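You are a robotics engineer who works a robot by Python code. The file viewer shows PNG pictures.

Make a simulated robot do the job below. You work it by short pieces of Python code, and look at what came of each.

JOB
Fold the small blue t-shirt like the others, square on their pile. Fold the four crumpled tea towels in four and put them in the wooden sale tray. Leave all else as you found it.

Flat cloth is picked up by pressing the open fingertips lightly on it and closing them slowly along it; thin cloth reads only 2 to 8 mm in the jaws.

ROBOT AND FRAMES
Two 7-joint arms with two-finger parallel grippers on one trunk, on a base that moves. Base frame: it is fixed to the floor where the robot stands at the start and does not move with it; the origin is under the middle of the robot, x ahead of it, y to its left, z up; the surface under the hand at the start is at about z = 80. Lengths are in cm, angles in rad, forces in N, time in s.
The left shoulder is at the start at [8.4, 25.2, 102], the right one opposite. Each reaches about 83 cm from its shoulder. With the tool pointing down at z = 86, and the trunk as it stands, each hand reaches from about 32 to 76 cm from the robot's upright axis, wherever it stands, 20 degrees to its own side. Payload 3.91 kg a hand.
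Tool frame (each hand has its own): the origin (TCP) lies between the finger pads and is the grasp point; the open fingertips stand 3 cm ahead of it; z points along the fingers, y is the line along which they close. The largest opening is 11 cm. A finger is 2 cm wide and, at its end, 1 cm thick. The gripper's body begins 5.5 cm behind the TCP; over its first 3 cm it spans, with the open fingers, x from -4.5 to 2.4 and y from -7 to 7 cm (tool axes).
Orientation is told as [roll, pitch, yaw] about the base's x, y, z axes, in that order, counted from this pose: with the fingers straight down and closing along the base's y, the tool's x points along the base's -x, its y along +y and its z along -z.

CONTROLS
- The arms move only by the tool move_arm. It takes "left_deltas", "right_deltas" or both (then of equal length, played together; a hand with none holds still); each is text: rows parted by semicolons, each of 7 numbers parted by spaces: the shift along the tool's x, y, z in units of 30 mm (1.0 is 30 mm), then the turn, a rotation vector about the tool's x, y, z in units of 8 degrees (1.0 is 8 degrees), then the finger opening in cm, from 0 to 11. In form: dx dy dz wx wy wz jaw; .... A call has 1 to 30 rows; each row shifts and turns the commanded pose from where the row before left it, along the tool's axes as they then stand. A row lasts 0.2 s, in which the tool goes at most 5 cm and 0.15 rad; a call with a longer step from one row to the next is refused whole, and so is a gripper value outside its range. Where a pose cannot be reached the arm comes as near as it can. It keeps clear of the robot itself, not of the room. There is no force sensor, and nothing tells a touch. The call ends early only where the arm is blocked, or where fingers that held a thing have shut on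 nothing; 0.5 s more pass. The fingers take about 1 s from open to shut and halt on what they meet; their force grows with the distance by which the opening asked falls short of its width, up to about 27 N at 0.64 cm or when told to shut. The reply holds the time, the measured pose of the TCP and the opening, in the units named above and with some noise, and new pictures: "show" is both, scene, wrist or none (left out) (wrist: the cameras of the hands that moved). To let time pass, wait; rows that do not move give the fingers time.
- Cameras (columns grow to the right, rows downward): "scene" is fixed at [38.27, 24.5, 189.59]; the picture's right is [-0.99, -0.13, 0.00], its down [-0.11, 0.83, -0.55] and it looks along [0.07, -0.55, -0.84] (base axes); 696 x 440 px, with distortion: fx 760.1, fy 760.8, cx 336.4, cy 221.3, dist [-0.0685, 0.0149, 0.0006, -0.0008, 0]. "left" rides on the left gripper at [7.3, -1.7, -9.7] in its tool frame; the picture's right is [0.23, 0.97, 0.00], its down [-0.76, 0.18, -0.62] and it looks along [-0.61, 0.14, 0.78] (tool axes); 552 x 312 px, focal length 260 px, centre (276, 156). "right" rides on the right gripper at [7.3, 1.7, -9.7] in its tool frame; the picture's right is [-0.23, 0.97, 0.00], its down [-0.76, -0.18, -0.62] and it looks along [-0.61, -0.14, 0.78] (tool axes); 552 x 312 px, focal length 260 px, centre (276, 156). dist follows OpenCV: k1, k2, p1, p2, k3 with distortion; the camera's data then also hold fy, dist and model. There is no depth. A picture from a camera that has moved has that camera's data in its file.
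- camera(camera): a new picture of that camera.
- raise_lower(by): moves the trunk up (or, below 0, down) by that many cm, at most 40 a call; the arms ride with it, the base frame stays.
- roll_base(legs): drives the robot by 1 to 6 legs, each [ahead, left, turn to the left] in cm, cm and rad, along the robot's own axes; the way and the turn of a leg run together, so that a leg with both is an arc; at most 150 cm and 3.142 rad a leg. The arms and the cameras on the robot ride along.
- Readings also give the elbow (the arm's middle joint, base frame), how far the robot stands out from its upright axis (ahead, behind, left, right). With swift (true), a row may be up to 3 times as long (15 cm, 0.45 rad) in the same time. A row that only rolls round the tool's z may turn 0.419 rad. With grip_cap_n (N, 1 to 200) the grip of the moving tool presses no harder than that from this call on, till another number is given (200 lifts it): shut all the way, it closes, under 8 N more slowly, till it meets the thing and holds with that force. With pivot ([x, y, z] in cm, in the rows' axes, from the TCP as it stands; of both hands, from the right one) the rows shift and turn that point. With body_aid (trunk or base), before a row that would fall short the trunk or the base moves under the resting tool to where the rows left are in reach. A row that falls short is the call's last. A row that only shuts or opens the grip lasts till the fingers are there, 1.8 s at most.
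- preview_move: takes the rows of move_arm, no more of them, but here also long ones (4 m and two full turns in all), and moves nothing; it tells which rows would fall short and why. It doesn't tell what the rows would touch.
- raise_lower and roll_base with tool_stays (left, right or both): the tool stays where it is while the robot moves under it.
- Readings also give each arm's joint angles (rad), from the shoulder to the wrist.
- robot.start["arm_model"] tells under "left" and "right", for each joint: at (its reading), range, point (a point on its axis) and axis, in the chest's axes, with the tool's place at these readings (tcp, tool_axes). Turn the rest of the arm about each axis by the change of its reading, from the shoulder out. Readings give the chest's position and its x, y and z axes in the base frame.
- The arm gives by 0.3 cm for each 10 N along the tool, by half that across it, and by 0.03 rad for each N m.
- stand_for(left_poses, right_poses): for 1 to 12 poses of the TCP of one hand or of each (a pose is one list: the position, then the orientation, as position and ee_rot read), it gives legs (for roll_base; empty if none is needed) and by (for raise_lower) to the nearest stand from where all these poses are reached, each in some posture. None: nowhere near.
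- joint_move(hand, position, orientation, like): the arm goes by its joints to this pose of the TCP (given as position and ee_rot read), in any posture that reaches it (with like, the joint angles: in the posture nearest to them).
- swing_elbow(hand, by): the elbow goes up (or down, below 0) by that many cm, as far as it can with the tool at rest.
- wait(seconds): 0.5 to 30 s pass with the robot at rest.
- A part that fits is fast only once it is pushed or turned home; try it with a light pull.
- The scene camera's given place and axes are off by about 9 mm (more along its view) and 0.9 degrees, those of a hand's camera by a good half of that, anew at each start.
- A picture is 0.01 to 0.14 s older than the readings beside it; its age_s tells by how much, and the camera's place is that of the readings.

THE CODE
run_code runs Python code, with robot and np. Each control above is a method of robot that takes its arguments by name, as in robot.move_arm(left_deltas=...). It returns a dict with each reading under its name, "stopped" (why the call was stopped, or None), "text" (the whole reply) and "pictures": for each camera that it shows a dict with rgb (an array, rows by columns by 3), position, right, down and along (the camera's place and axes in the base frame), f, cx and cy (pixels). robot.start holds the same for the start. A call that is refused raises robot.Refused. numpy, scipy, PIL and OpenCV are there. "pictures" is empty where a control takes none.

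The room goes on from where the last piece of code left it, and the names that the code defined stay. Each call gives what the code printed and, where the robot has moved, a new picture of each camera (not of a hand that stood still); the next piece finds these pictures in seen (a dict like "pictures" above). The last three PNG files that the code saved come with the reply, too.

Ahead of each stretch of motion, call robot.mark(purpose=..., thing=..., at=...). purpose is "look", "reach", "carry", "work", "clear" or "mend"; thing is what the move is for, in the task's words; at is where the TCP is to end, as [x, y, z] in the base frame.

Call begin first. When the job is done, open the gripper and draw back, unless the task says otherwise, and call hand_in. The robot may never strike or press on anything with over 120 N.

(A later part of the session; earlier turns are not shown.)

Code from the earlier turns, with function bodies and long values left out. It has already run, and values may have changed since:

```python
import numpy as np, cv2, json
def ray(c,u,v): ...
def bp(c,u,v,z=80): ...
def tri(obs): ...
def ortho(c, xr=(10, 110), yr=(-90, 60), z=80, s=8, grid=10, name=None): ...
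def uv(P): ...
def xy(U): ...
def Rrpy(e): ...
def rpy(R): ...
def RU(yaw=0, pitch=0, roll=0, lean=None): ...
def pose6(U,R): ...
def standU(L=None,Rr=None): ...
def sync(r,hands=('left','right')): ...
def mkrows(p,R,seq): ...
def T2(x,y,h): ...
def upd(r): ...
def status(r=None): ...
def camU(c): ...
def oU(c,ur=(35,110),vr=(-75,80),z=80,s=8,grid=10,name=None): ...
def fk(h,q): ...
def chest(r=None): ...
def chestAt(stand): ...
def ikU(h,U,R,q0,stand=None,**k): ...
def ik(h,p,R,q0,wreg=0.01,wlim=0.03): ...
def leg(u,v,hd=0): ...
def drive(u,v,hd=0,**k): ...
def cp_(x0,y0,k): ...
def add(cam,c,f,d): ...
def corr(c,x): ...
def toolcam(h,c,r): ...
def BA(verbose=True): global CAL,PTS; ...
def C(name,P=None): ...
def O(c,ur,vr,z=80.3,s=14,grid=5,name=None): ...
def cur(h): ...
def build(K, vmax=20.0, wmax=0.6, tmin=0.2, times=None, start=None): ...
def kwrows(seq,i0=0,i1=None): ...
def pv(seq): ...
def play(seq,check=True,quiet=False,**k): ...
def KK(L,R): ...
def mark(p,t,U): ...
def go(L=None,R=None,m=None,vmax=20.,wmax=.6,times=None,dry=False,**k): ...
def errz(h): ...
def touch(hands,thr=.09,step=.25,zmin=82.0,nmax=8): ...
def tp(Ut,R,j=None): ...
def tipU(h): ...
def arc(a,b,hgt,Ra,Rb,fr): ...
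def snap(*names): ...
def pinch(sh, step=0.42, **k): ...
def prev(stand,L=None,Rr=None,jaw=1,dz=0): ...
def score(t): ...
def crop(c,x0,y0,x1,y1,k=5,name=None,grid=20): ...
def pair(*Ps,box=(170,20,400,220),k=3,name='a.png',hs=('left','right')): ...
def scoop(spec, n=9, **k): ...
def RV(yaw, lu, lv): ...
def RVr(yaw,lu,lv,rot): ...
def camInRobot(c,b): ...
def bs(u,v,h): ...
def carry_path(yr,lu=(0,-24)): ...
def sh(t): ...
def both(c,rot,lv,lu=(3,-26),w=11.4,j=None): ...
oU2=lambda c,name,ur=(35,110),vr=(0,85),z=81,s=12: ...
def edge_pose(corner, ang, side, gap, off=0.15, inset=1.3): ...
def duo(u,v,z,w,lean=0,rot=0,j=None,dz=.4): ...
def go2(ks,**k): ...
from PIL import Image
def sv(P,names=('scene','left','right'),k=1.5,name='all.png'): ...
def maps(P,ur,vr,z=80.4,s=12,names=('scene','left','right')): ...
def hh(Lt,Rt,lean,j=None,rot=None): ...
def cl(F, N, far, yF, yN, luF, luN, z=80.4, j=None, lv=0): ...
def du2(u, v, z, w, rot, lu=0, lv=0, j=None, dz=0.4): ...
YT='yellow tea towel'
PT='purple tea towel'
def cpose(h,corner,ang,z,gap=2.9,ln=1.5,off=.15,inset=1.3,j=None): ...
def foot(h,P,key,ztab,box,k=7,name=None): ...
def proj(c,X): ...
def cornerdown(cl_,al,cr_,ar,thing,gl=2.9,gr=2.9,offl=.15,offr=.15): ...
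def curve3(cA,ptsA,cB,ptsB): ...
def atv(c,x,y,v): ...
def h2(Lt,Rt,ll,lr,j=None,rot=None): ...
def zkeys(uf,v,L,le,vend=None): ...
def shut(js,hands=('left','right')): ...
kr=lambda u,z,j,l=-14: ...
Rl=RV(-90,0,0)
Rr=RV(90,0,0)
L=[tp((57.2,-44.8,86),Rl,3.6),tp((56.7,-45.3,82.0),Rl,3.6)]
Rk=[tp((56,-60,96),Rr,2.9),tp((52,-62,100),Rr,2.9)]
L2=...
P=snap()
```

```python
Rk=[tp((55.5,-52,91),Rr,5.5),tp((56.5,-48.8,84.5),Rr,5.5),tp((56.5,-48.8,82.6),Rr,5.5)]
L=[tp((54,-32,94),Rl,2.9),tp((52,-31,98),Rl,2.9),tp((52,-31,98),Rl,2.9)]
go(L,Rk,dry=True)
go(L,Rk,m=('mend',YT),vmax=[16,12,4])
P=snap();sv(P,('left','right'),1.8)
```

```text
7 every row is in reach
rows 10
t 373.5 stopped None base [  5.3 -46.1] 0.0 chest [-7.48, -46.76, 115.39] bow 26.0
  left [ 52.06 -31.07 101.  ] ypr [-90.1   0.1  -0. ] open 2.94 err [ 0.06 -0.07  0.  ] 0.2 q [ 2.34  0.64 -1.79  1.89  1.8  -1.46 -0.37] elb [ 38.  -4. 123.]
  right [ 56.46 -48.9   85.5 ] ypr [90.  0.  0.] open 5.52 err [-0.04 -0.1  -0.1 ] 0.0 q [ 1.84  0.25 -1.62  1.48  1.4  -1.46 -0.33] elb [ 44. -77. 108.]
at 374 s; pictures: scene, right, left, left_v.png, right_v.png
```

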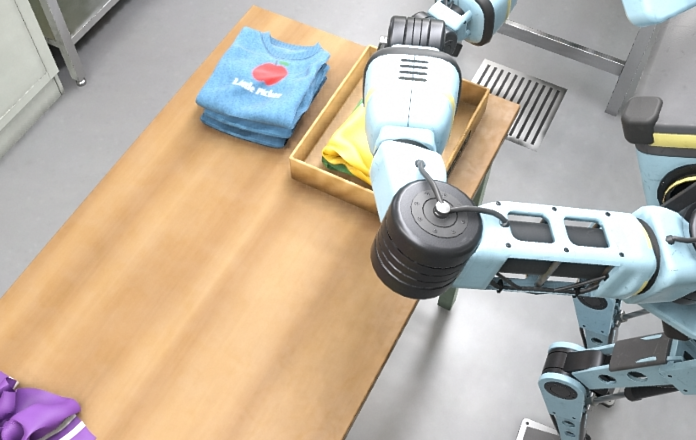

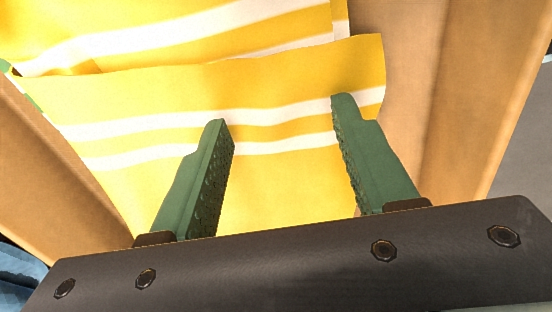

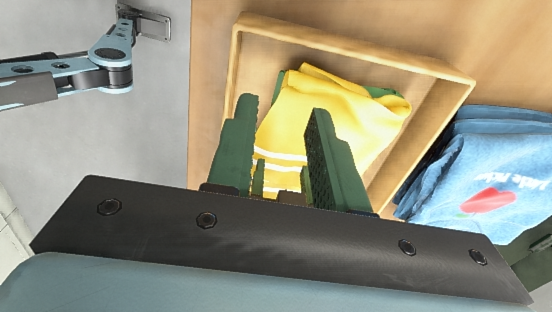

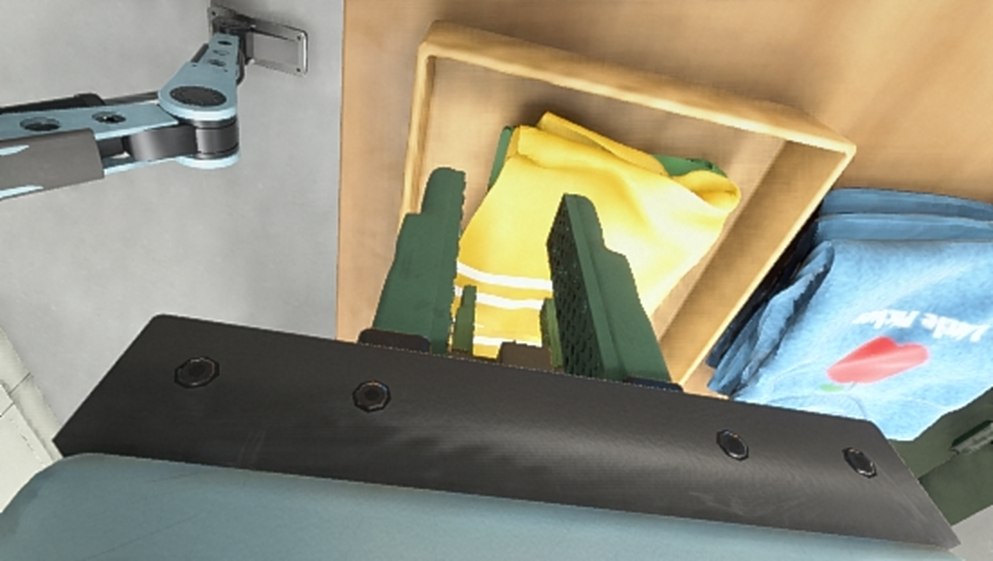

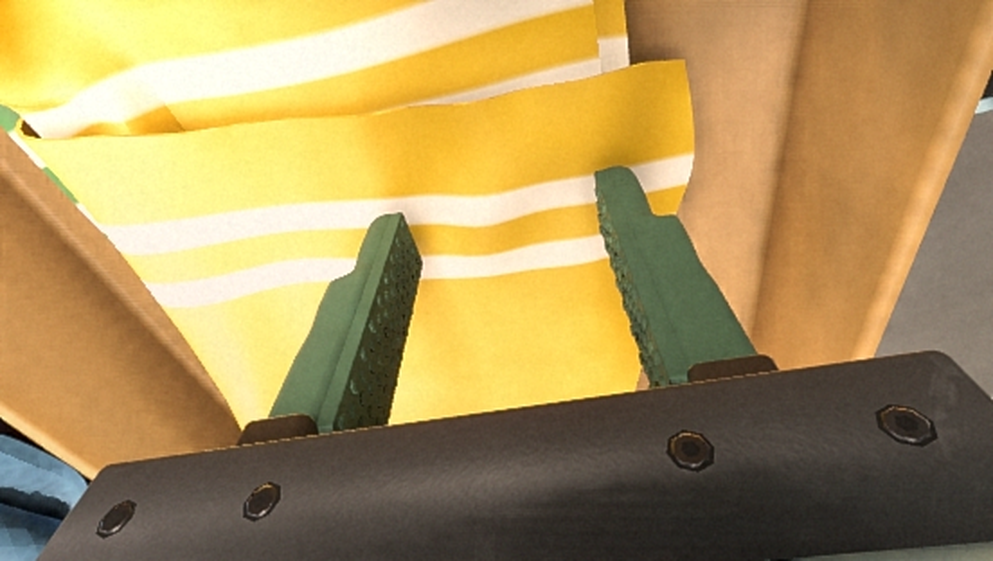

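```python
go(None,[tp((56.5,-48.8,82.2),Rr,5.5)]*2,m=('mend',YT),times=[.2,.2])
print(errz('right'))
if errz('right')<-.02: go(None,[tp((56.5,-48.8,82.05),Rr,5.5)]*2,times=[.2,.2])
z=tipU('right')[2]
go(None,[tp((57.5,-50.5,z),Rr,5.5)],vmax=3)
P=snap();sv(P,('left','right'),1.8)
```

```text
rows 2
t 374.0 stopped None base [  5.3 -46.1] 0.0 chest [-7.48, -46.76, 115.39] bow 26.0
  left [ 52.08 -31.08 100.99] ypr [-90.1   0.1  -0. ] open 2.94 err [ 0.08 -0.08 -0.01] 0.2 q [ 2.34  0.64 -1.79  1.89  1.8  -1.46 -0.37] elb [ 38.  -4. 123.]
  right [ 56.49 -48.92  85.18] ypr [90.  -0.1 -0.1] open 5.54 err [-0.01 -0.12 -0.02] 0.2 q [ 1.84  0.25 -1.63  1.47  1.4  -1.45 -0.33] elb [ 44. -77. 108.]
-0.01999999999999602
rows 4
t 375.1 stopped None base [  5.3 -46.1] 0.0 chest [-7.48, -46.77, 115.4] bow 26.0
  left [ 52.07 -31.08 100.99] ypr [-90.1   0.1  -0. ] open 2.94 err [ 0.07 -0.08 -0.01] 0.2 q [ 2.34  0.64 -1.79  1.89  1.8  -1.46 -0.37] elb [ 38.  -4. 123.]
  right [ 57.47 -50.64  85.17] ypr [90.  -0.1 -0. ] open 5.54 err [-0.03 -0.14 -0.03] 0.1 q [ 1.84  0.28 -1.62  1.46  1.4  -1.45 -0.37] elb [ 44. -78. 108.]
at 375 s; pictures: scene, right, left_v.png, right_v.png
```

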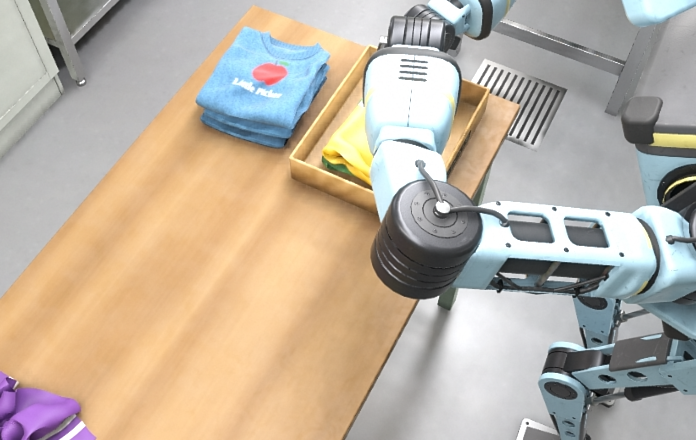

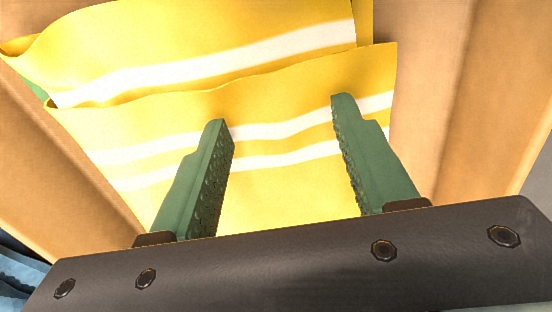

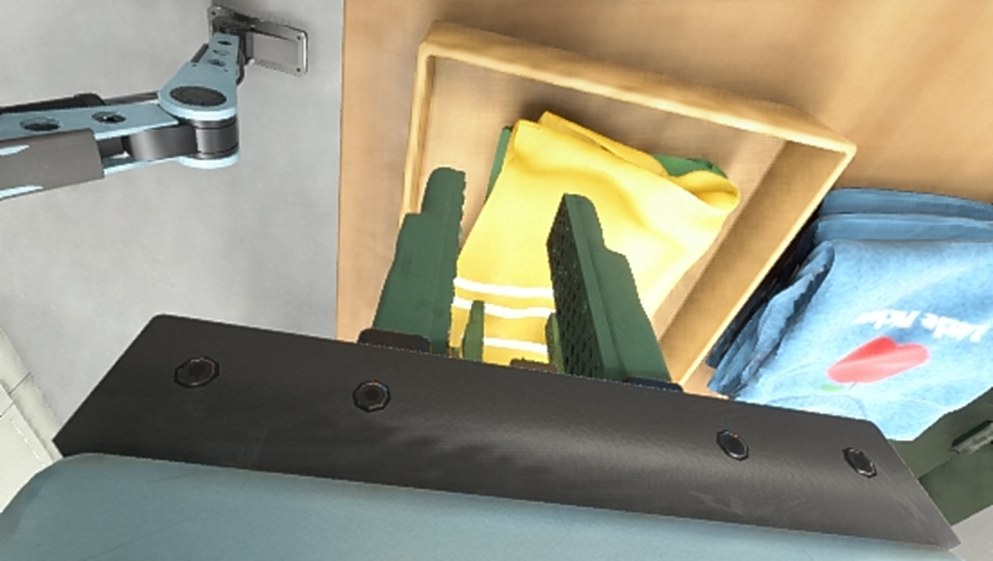

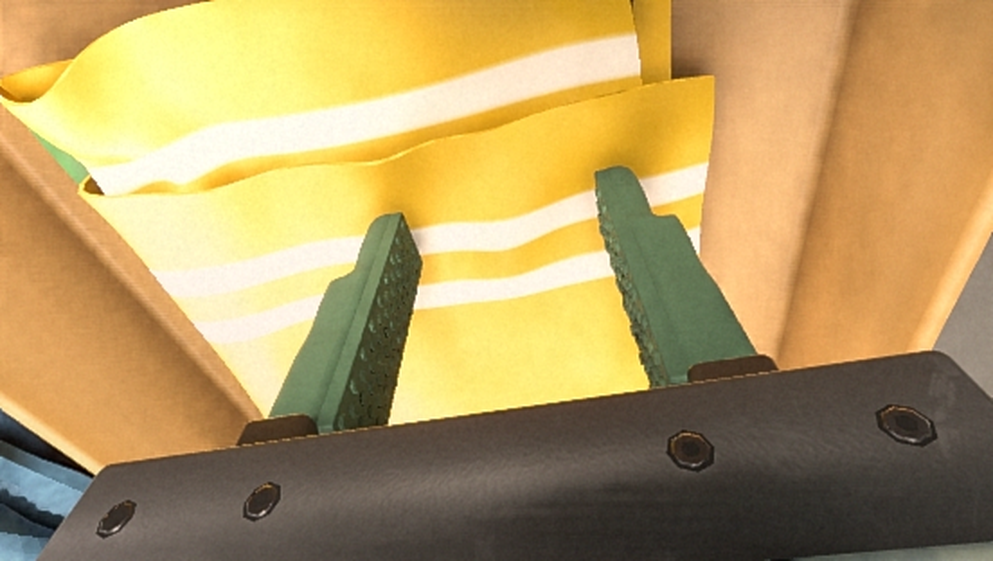

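```python
go(None,[tp((57.6,-50.8,82.05),Rr,5.5),tp((58.5,-53.2,82.05),Rr,5.5)],m=('mend',YT),times=[.2,.8])
P=snap();sv(P,('left','right'),1.8);maps(P,(45,75),(-64,-27),82.2,22,names=('right',))
```

```text
rows 5
t 376.4 stopped None base [  5.3 -46.1] 0.0 chest [-7.49, -46.76, 115.4] bow 26.0
  left [ 52.06 -31.07 100.99] ypr [-90.1   0.1  -0. ] open 2.94 err [ 0.06 -0.07 -0.01] 0.2 q [ 2.34  0.64 -1.79  1.89  1.8  -1.46 -0.37] elb [ 38.  -4. 123.]
  right [ 58.45 -53.29  85.08] ypr [89.9 -0.2 -0. ] open 5.54 err [-0.05 -0.09  0.03] 0.2 q [ 1.83  0.34 -1.61  1.47  1.4  -1.45 -0.43] elb [ 43. -80. 108.]
at 376 s; pictures: scene, right, left_v.png, right_v.png, o_right.png
```

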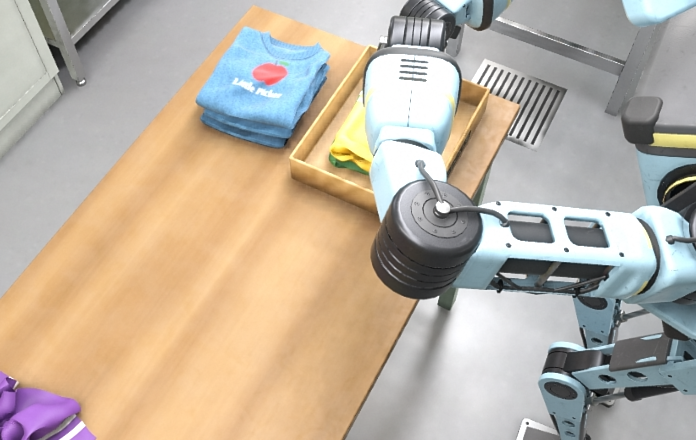

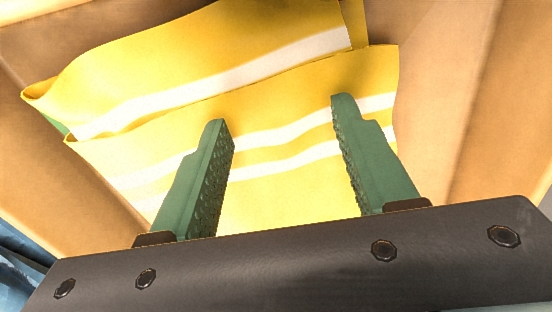

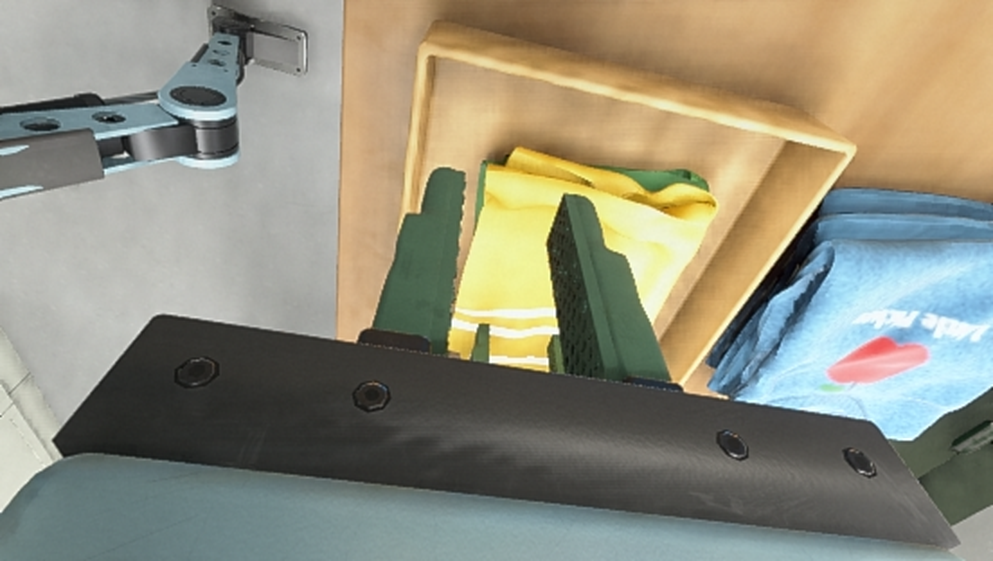

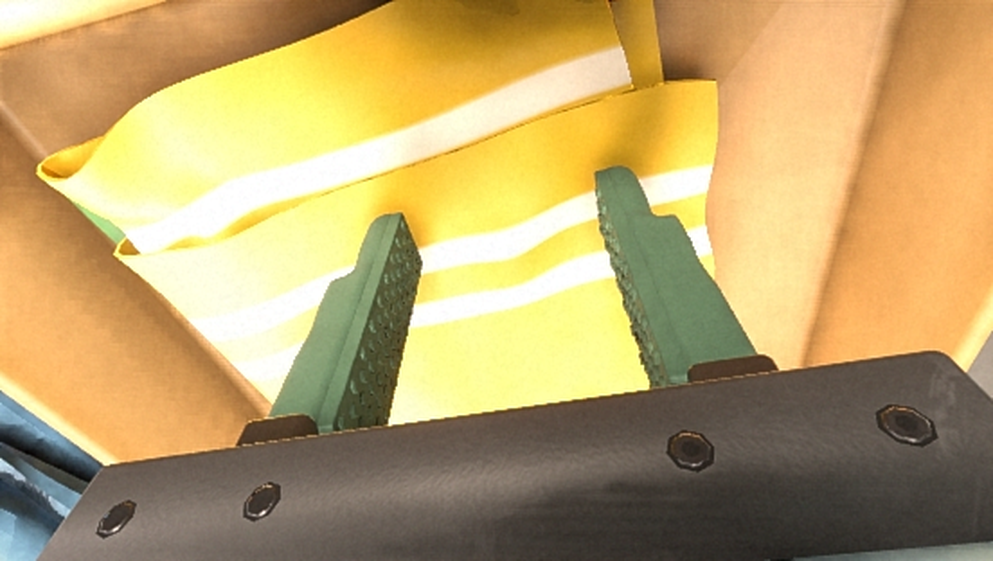

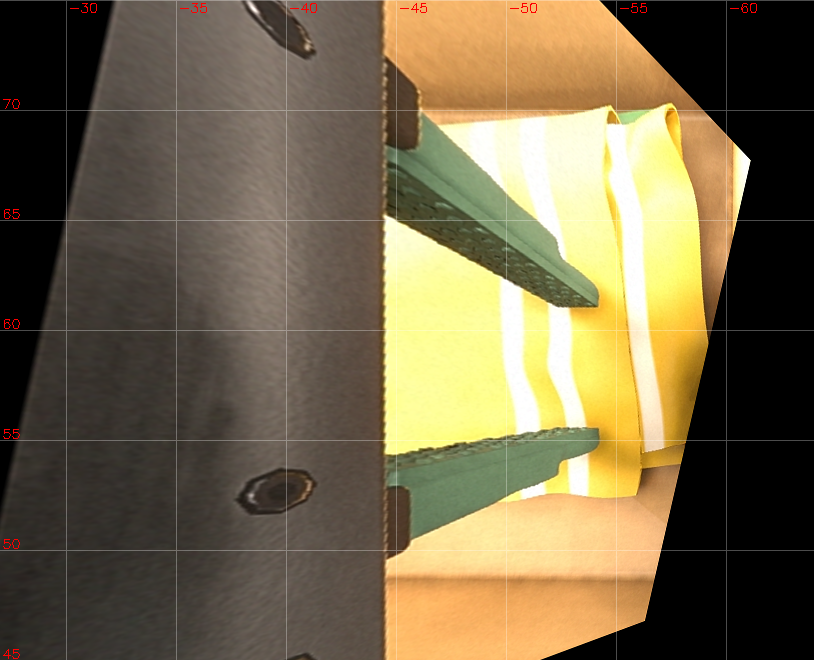

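```python
go(None,[tp((57.9,-51.2,82.05),Rr,5.5)],m=('mend',YT),vmax=3)
P0=snap()
go(None,[tp((57.95,-51.4,82.22),Rr,5.5),tp((58.7,-53.6,82.22),Rr,5.5)],times=[.4,.8])
P=snap();sv(P,('left',),1.8);O(C('right',P0),(45,75),(-64,-40),82.2,22,5,'c1.png');O(C('right',P),(45,75),(-64,-40),82.2,22,5,'c2.png')
```

```text
rows 4
t 377.5 stopped None base [  5.3 -46.1] 0.0 chest [-7.49, -46.76, 115.4] bow 26.0
  left [ 52.06 -31.07 100.99] ypr [-90.1   0.1  -0. ] open 2.94 err [ 0.06 -0.07 -0.01] 0.2 q [ 2.34  0.64 -1.79  1.89  1.8  -1.46 -0.37] elb [ 38.  -4. 123.]
  right [ 57.91 -51.32  85.02] ypr [90.  0.  0.] open 5.52 err [ 0.01 -0.12 -0.03] 0.0 q [ 1.83  0.3  -1.61  1.45  1.4  -1.46 -0.39] elb [ 43. -78. 108.]
rows 6
t 379.4 stopped None base [  5.3 -46.1] 0.0 chest [-7.43, -46.79, 115.17] bow 26.2
  left [ 52.06 -31.07 101.  ] ypr [-90.1   0.1  -0. ] open 2.94 err [ 0.06 -0.07  0.  ] 0.2 q [ 2.34  0.64 -1.79  1.89  1.8  -1.47 -0.36] elb [ 38.  -4. 122.]
  right [ 58.7  -53.65  85.2 ] ypr [90.  -0.2 -0. ] open 5.54 err [ 0.   -0.05 -0.02] 0.2 q [ 1.86  0.35 -1.63  1.47  1.42 -1.44 -0.43] elb [ 43. -80. 109.]
at 379 s; pictures: scene, right, left_v.png, c1.png, c2.png
```

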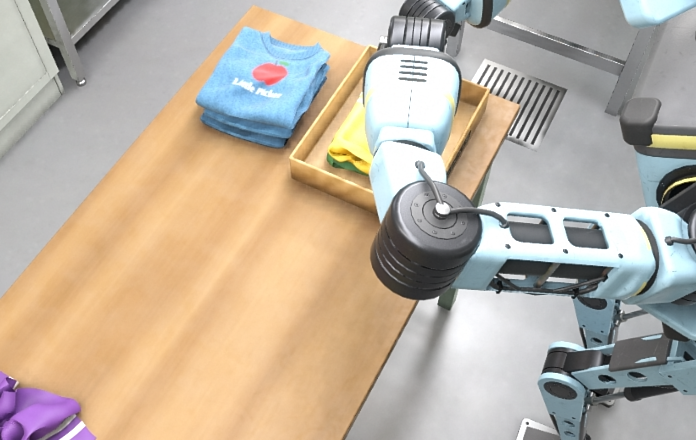

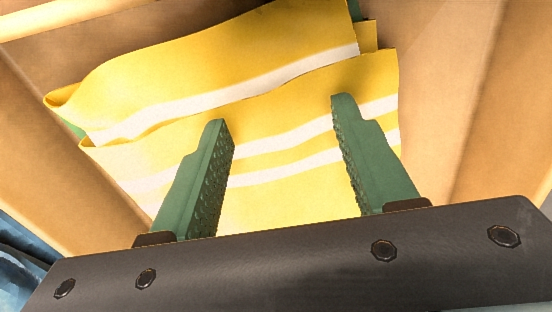

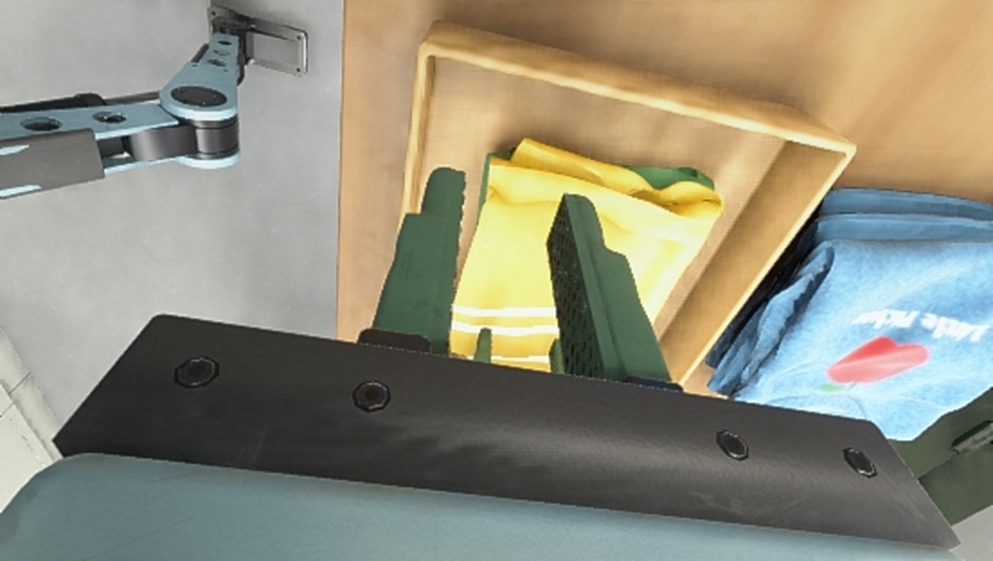

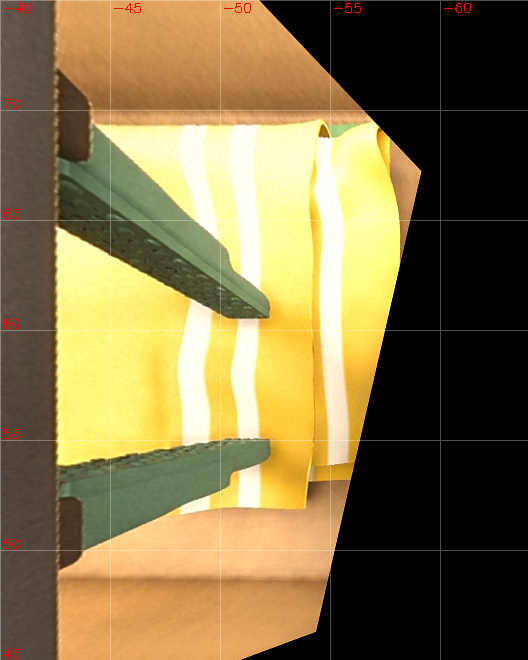

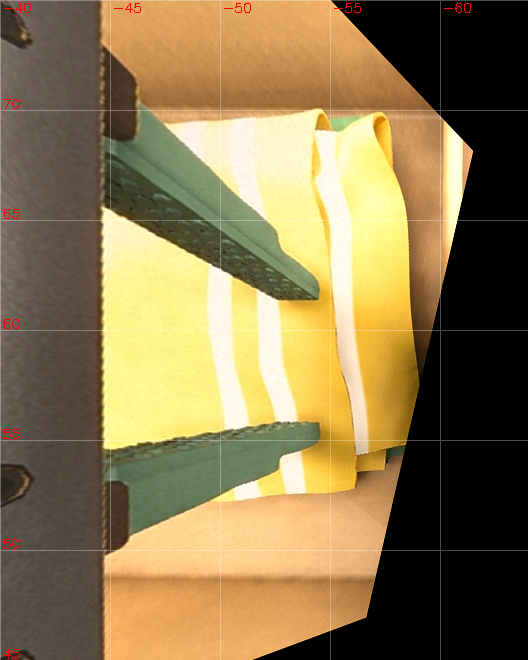

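```python
k=du2(54,-46,99,18,0,0,j=2.9)
go([tp((52.3,-31.5,98),Rl,2.9),k[0]],[tp((58.5,-53.7,86),Rr,5.0),k[1]],m=('clear',YT),vmax=[9,16])
P=snap();crop(P['left'],230,0,450,200,4,'c1.png');crop(P['right'],110,0,330,200,4,'c2.png');maps(P,(45,75),(-64,-27),82.2,22,names=('left',))
```

```text
rows 7
t 381.4 stopped None base [  5.3 -46.1] 0.0 chest [-7.41, -46.79, 115.14] bow 26.3
  left [ 54.   -37.08 101.97] ypr [-90.1   0.1  -0. ] open 2.94 err [ 0.   -0.08 -0.03] 0.2 q [ 2.34  0.46 -1.77  1.73  1.84 -1.47 -0.34] elb [ 41.  -9. 123.]
  right [ 53.99 -55.13 102.32] ypr [90.2 -0.1 -0.1] open 2.94 err [-0.01 -0.13 -0.08] 0.3 q [ 2.1   0.46 -1.45  1.73  1.66 -1.71 -0.29] elb [ 43. -84. 117.]
at 381 s; pictures: scene, right, left, c1.png, c2.png, o_left.png
```

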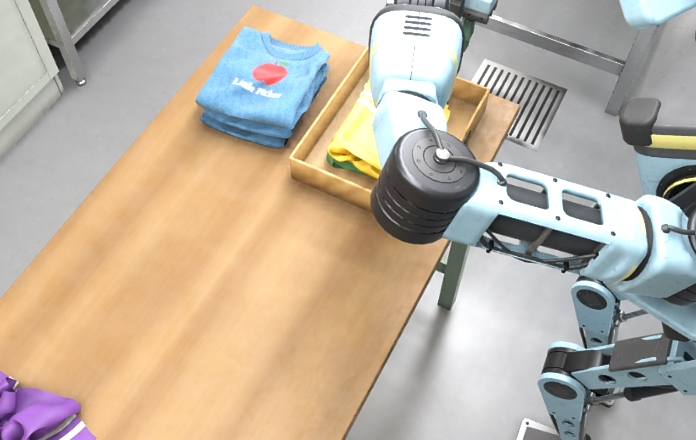

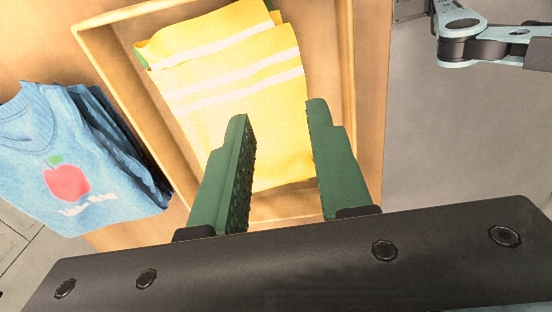

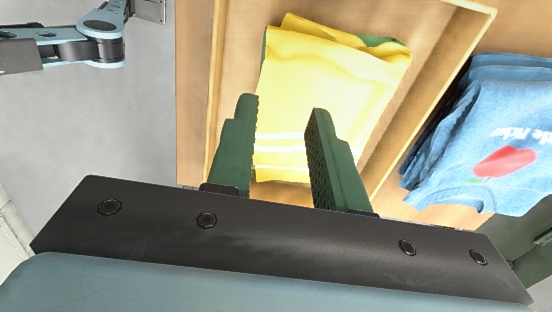

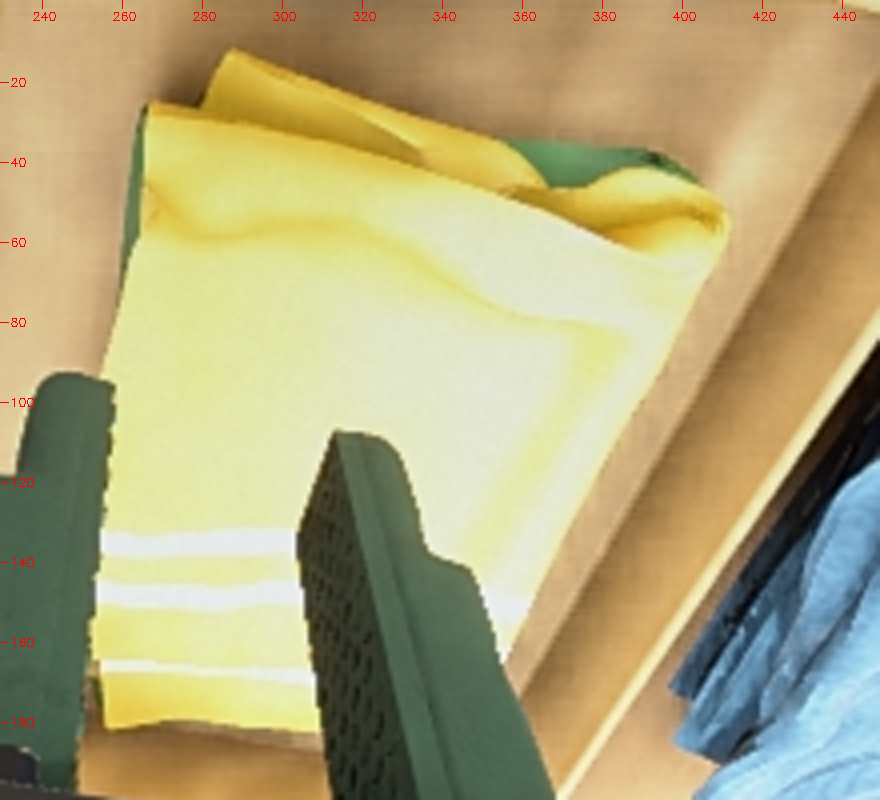

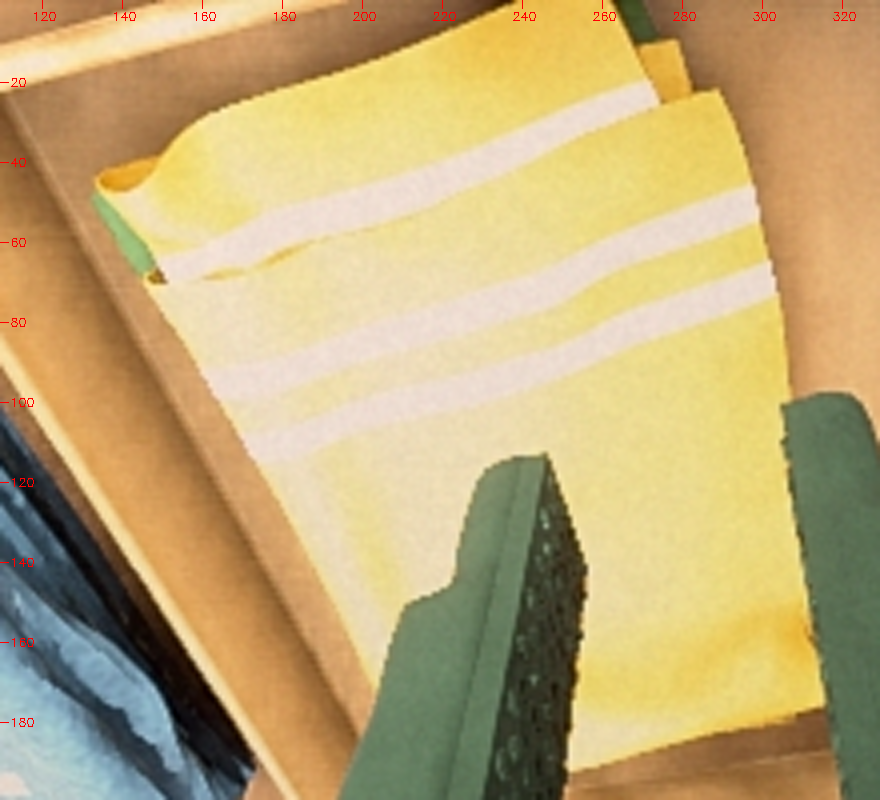

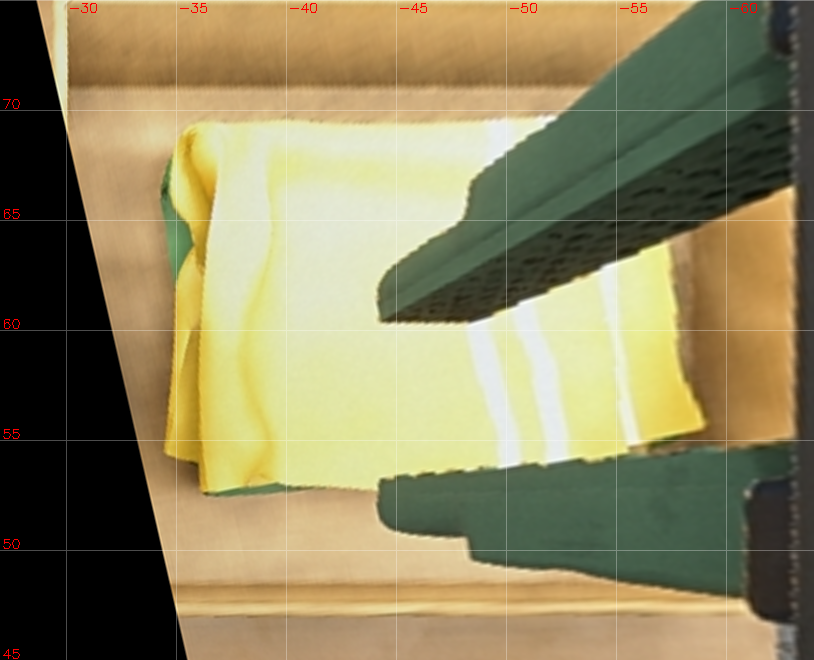

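```python
mark('reach',PT,(62,42,102))
r=drive(13,33,0)
P=snap();sv(P,('left','right'),1.8);crop(P['scene'],280,30,500,240,4,'c1.png')
```

```text
t 388.9 stopped None base [12.5 33.3] 0.6 chest [27.54, 25.05, 115.14] bow 26.3
  left [ 61.25  42.8  101.98] ypr [-89.7   0.1   0. ] open 2.94 err [0. 0. 0.] 0.0 q [ 2.34  0.46 -1.77  1.73  1.84 -1.47 -0.34] elb [ 48.  71. 123.]
  right [ 61.4   24.8  102.32] ypr [90.6 -0.1 -0.1] open 2.94 err [0. 0. 0.] 0.0 q [ 2.1   0.45 -1.45  1.73  1.66 -1.71 -0.29] elb [ 50.  -4. 117.]
at 389 s; pictures: scene, right, left, left_v.png, right_v.png, c1.png
```

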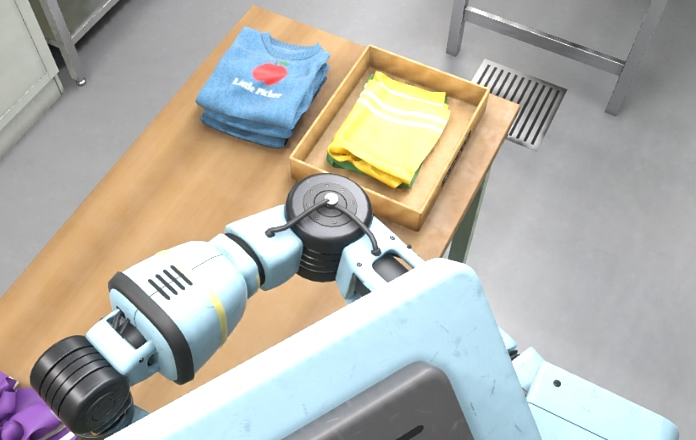

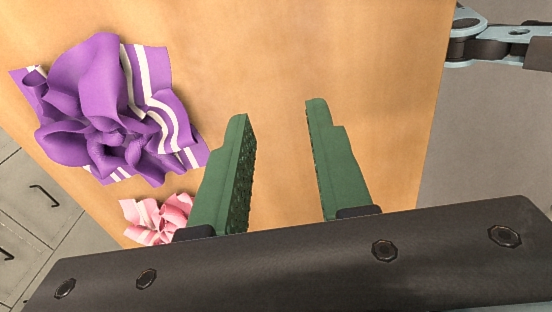

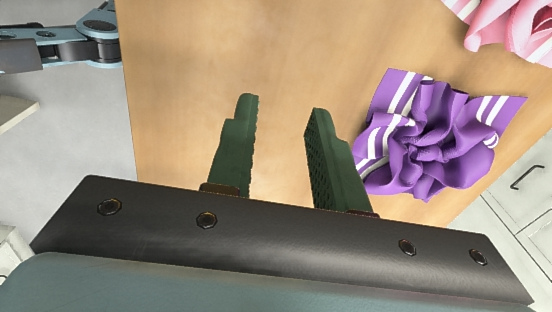

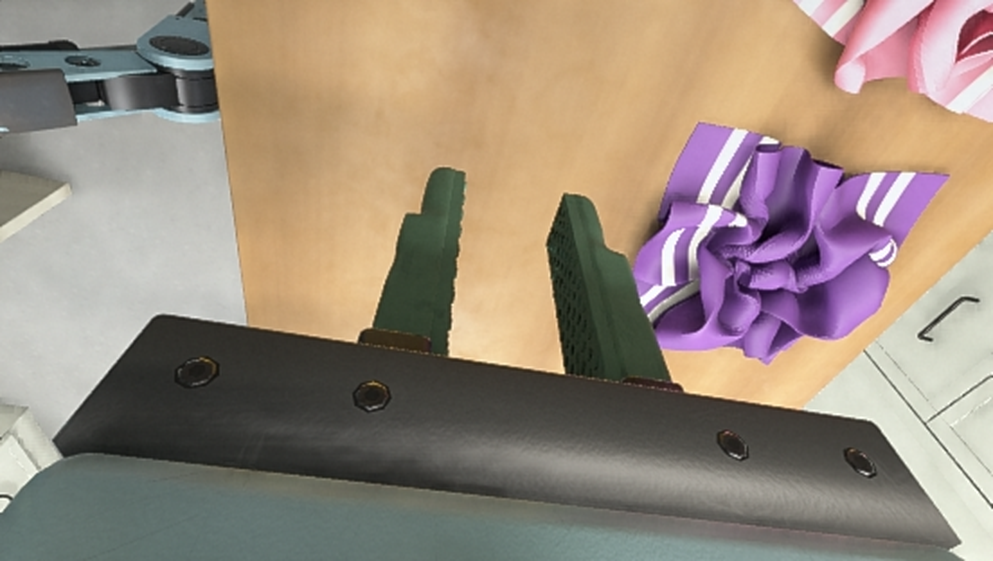

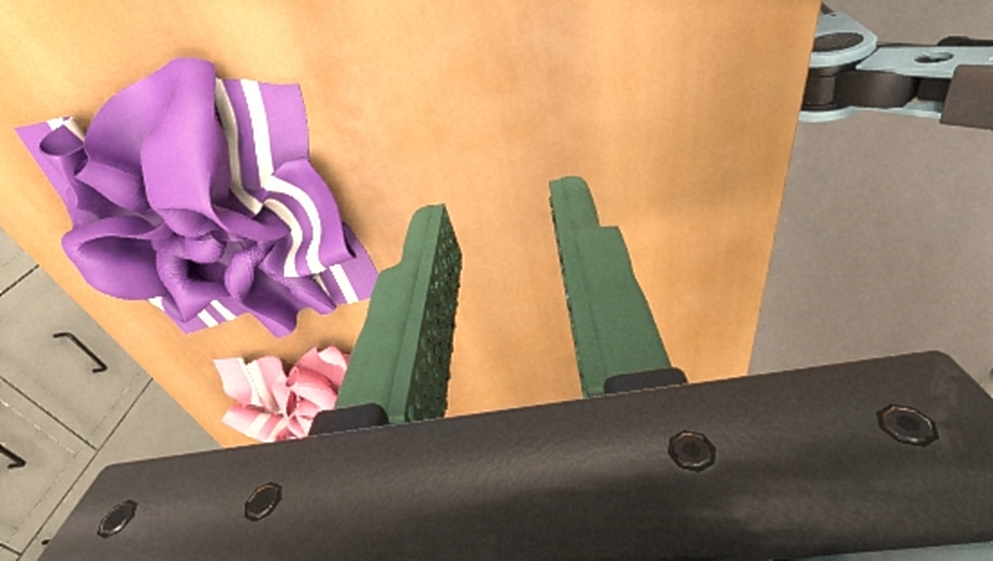

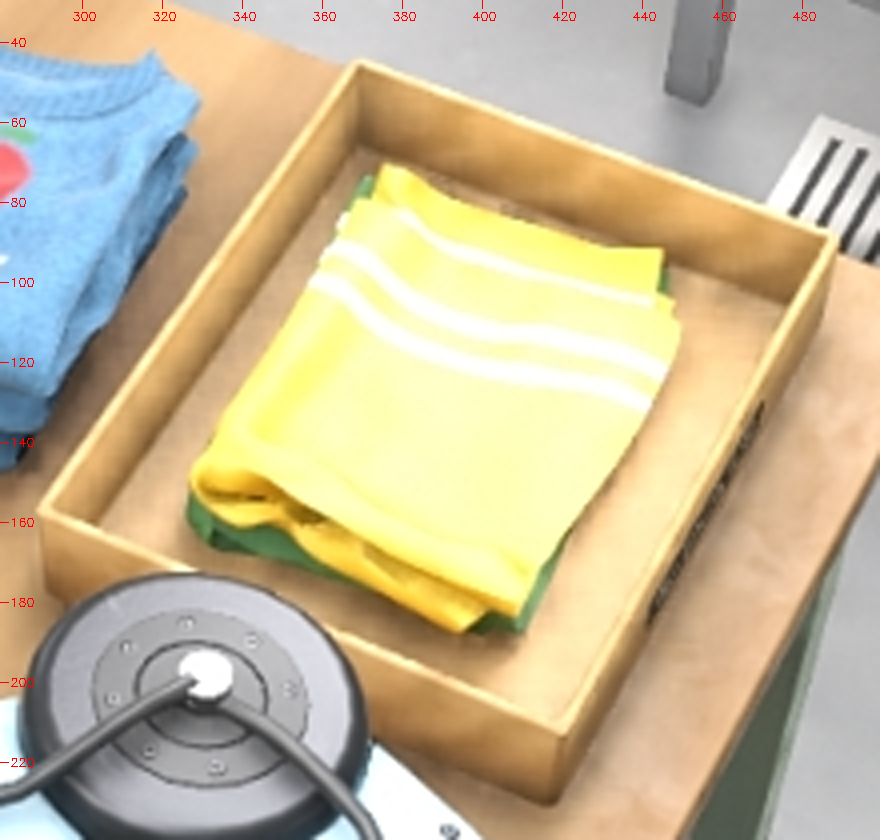

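```python
cL=C('left',P);cR=C('right',P)
def corner(c,p,q,z,side):
    a=bp(c,*p,z);b=bp(c,*q,z);t=(b-a)[:2];t/=np.linalg.norm(t)
    ang=np.degrees(np.arctan2(t[1],t[0]))-90*side
    print(a.round(2),b.round(2),round(ang%360,1));return tuple(a[:2]),ang%360
cl_,al=corner(cL,(388.5,68),(372,104),80.15,1);cr_,ar=corner(cR,(166.5,47),(170.5,84),80.6,-1)
kl,nl=cpose('left',cl_,al,86,ln=.3);kr,nr=cpose('right',cr_,ar,86.4,ln=1)
go([kl],[kr],m=('reach',PT),vmax=16)
P=snap('left','right');foot('left',P,kl,80.15,(230,25,370,155),6);foot('right',P,kr,80.6,(190,35,330,165),6)
```

```text
[75.63 42.02 80.15] [75.88 37.   80.15] 182.9
[73.95 23.68 80.6 ] [75.52 27.82 80.6 ] 159.2
rows 7
t 390.7 stopped None base [12.5 33.4] 0.6 chest [27.51, 25.08, 115.21] bow 26.2
  left [76.93 40.83 88.97] ypr [-87.    0.    0.1] open 2.94 err [-0.04  0.05 -0.03] 0.2 q [ 2.02  0.07 -1.82  0.79  1.74 -1.38 -0.82] elb [ 52.  58. 113.]
  right [75.54 24.47 89.41] ypr [69.3 -0.1 -1. ] open 2.94 err [-0.04  0.02  0.01] 0.1 q [ 1.91  0.21 -1.54  1.01  1.45 -1.51 -0.4 ] elb [ 52.   4. 111.]
at 391 s; pictures: scene, right, left, f_left.png, f_right.png
```

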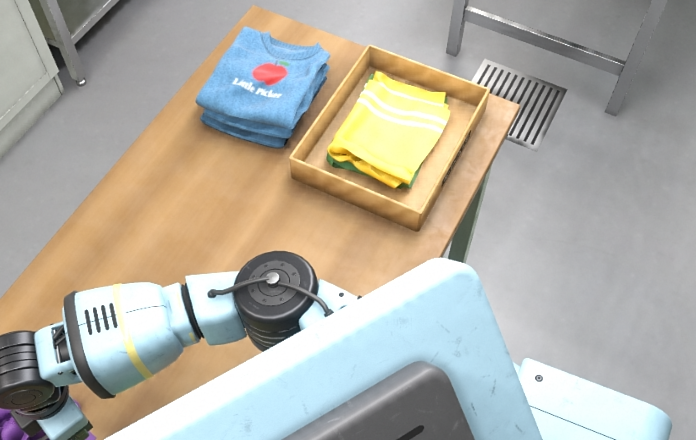

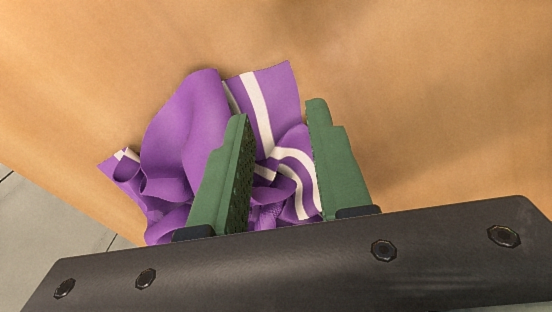

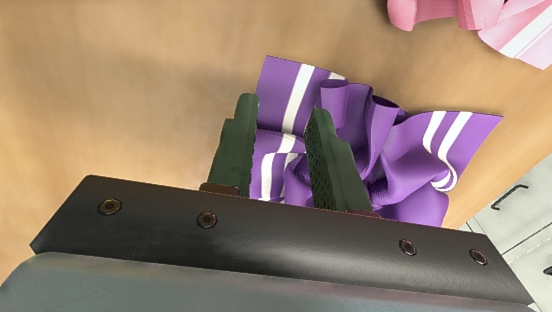

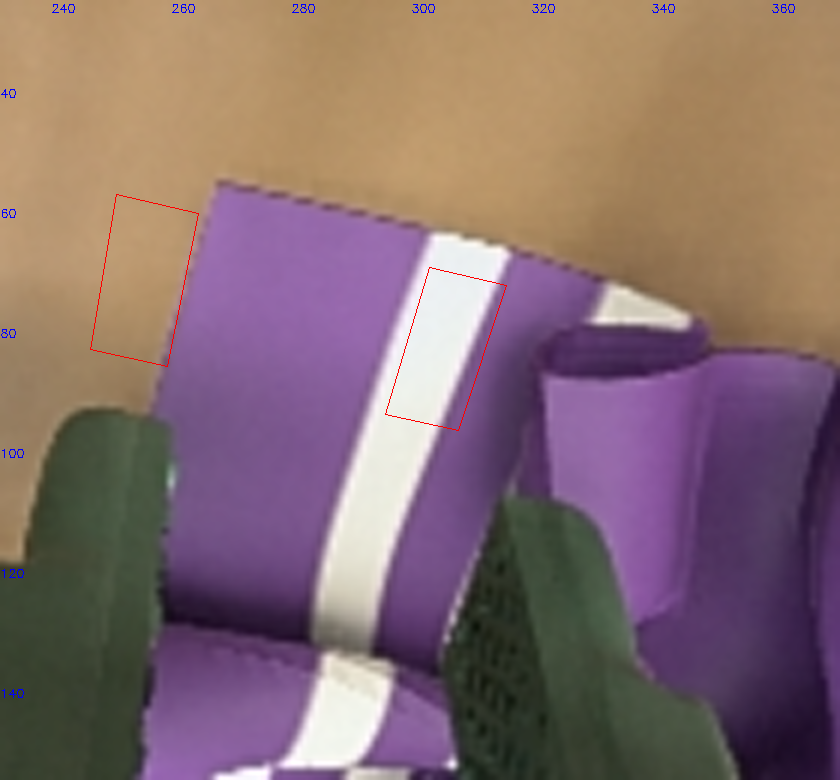

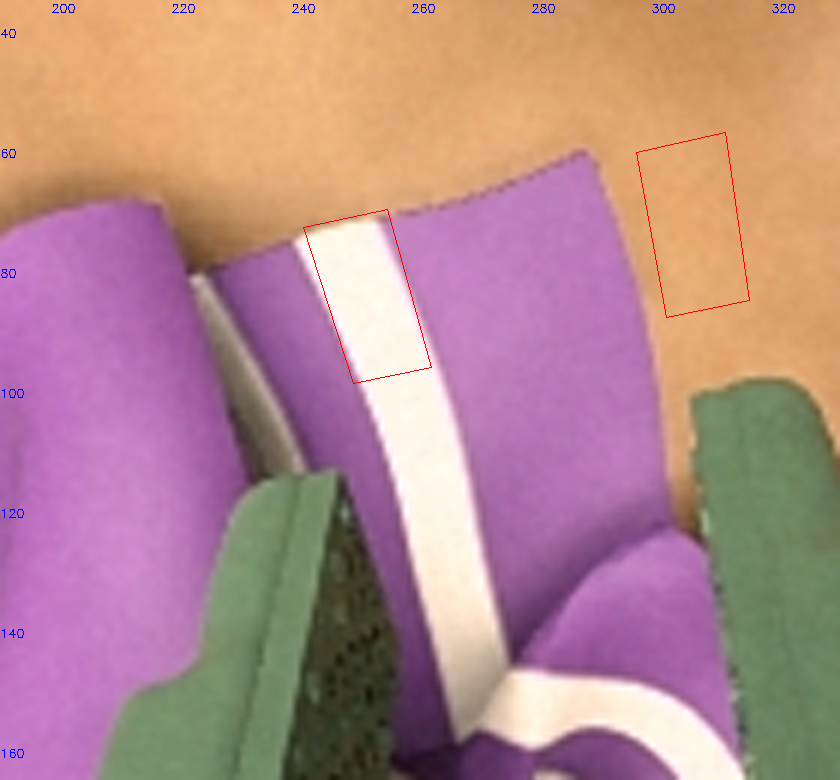

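```python
cL2=C('left',P);cR2=C('right',P)
print(tri([(cL,420.5,82),(cL2,320,83)]),tri([(cL,433,81),(cL2,346,80)]))
cl_,al=corner(cL2,(265.5,55),(257,87),80.15,1);cr_,ar=corner(cR2,(288,59.5),(298.5,92),80.6,-1)
print(bp(cR2,250,71,80.6))
Image.fromarray(cL['rgb'][50:130,380:460]).resize((800,800),Image.BICUBIC).save('c1.png')
```

```text
(array([79.86200315, 41.59086373, 81.15601928]), [0.003906566014193381, 0.003906566014181979]) (array([82.01921822, 41.87593305, 80.09030408]), [0.0959022776520862, 0.09590227765207589])
[75.62 42.11 80.15] [75.59 39.59 80.15] 179.5
[74.32 23.7  80.6 ] [74.92 26.1  80.6 ] 166.1
[76.9358533 22.9352523 80.6      ]
at 391 s; pictures: c1.png
```

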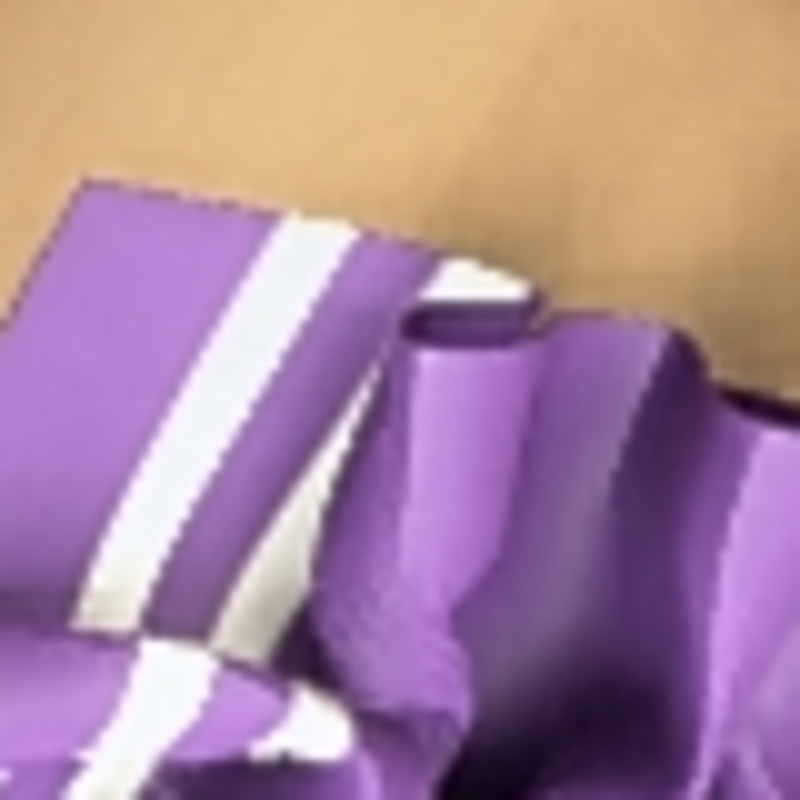

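```python
def cornerdown(cl_,al,cr_,ar,thing,gl=2.9,gr=2.9,ll=.3,lr=.8,il=1.3,ir=1.4):
    L=[cpose('left',cl_,al,z,gl,ln=ll,inset=il)[0] for z in(82,80.05)];R=[cpose('right',cr_,ar,z,gr,ln=lr,inset=ir)[0] for z in(82.4,80.45)]
    go(L,R,m=('reach',thing),vmax=[9,4])
    touch(['left','right'],thr=.1,step=.15,zmin=82.7)
    print(tipU('left'),tipU('right'))
    return cpose('left',cl_,al,80)[1],cpose('right',cr_,ar,80)[1]
nl,nr=cornerdown(cl_,180,cr_,164,PT,gl=2.85,gr=2.9)
P=snap('left','right');crop(P['left'],210,50,370,190,5,'c1.png');crop(P['right'],190,50,350,190,5,'c2.png')
```

```text
rows 5
t 392.2 stopped None base [12.5 33.4] 0.6 chest [27.48, 25.1, 115.16] bow 26.2
  left [76.83 40.8  83.28] ypr [-90.1   0.    0.2] open 2.94 err [-0.05 -0.01  0.23] 0.2 q [ 1.91  0.03 -1.82  0.71  1.69 -1.31 -0.91] elb [ 52.  57. 110.]
  right [75.9  24.69 83.59] ypr [74.1  0.  -1. ] open 2.94 err [-0.02 -0.01  0.14] 0.2 q [ 1.83  0.16 -1.59  0.9   1.44 -1.4  -0.53] elb [ 52.   6. 108.]
[76.89163312 40.81133922 80.05      ] [75.95791059 24.69139985 80.45      ]
at 392 s; pictures: scene, right, left, c1.png, c2.png
```

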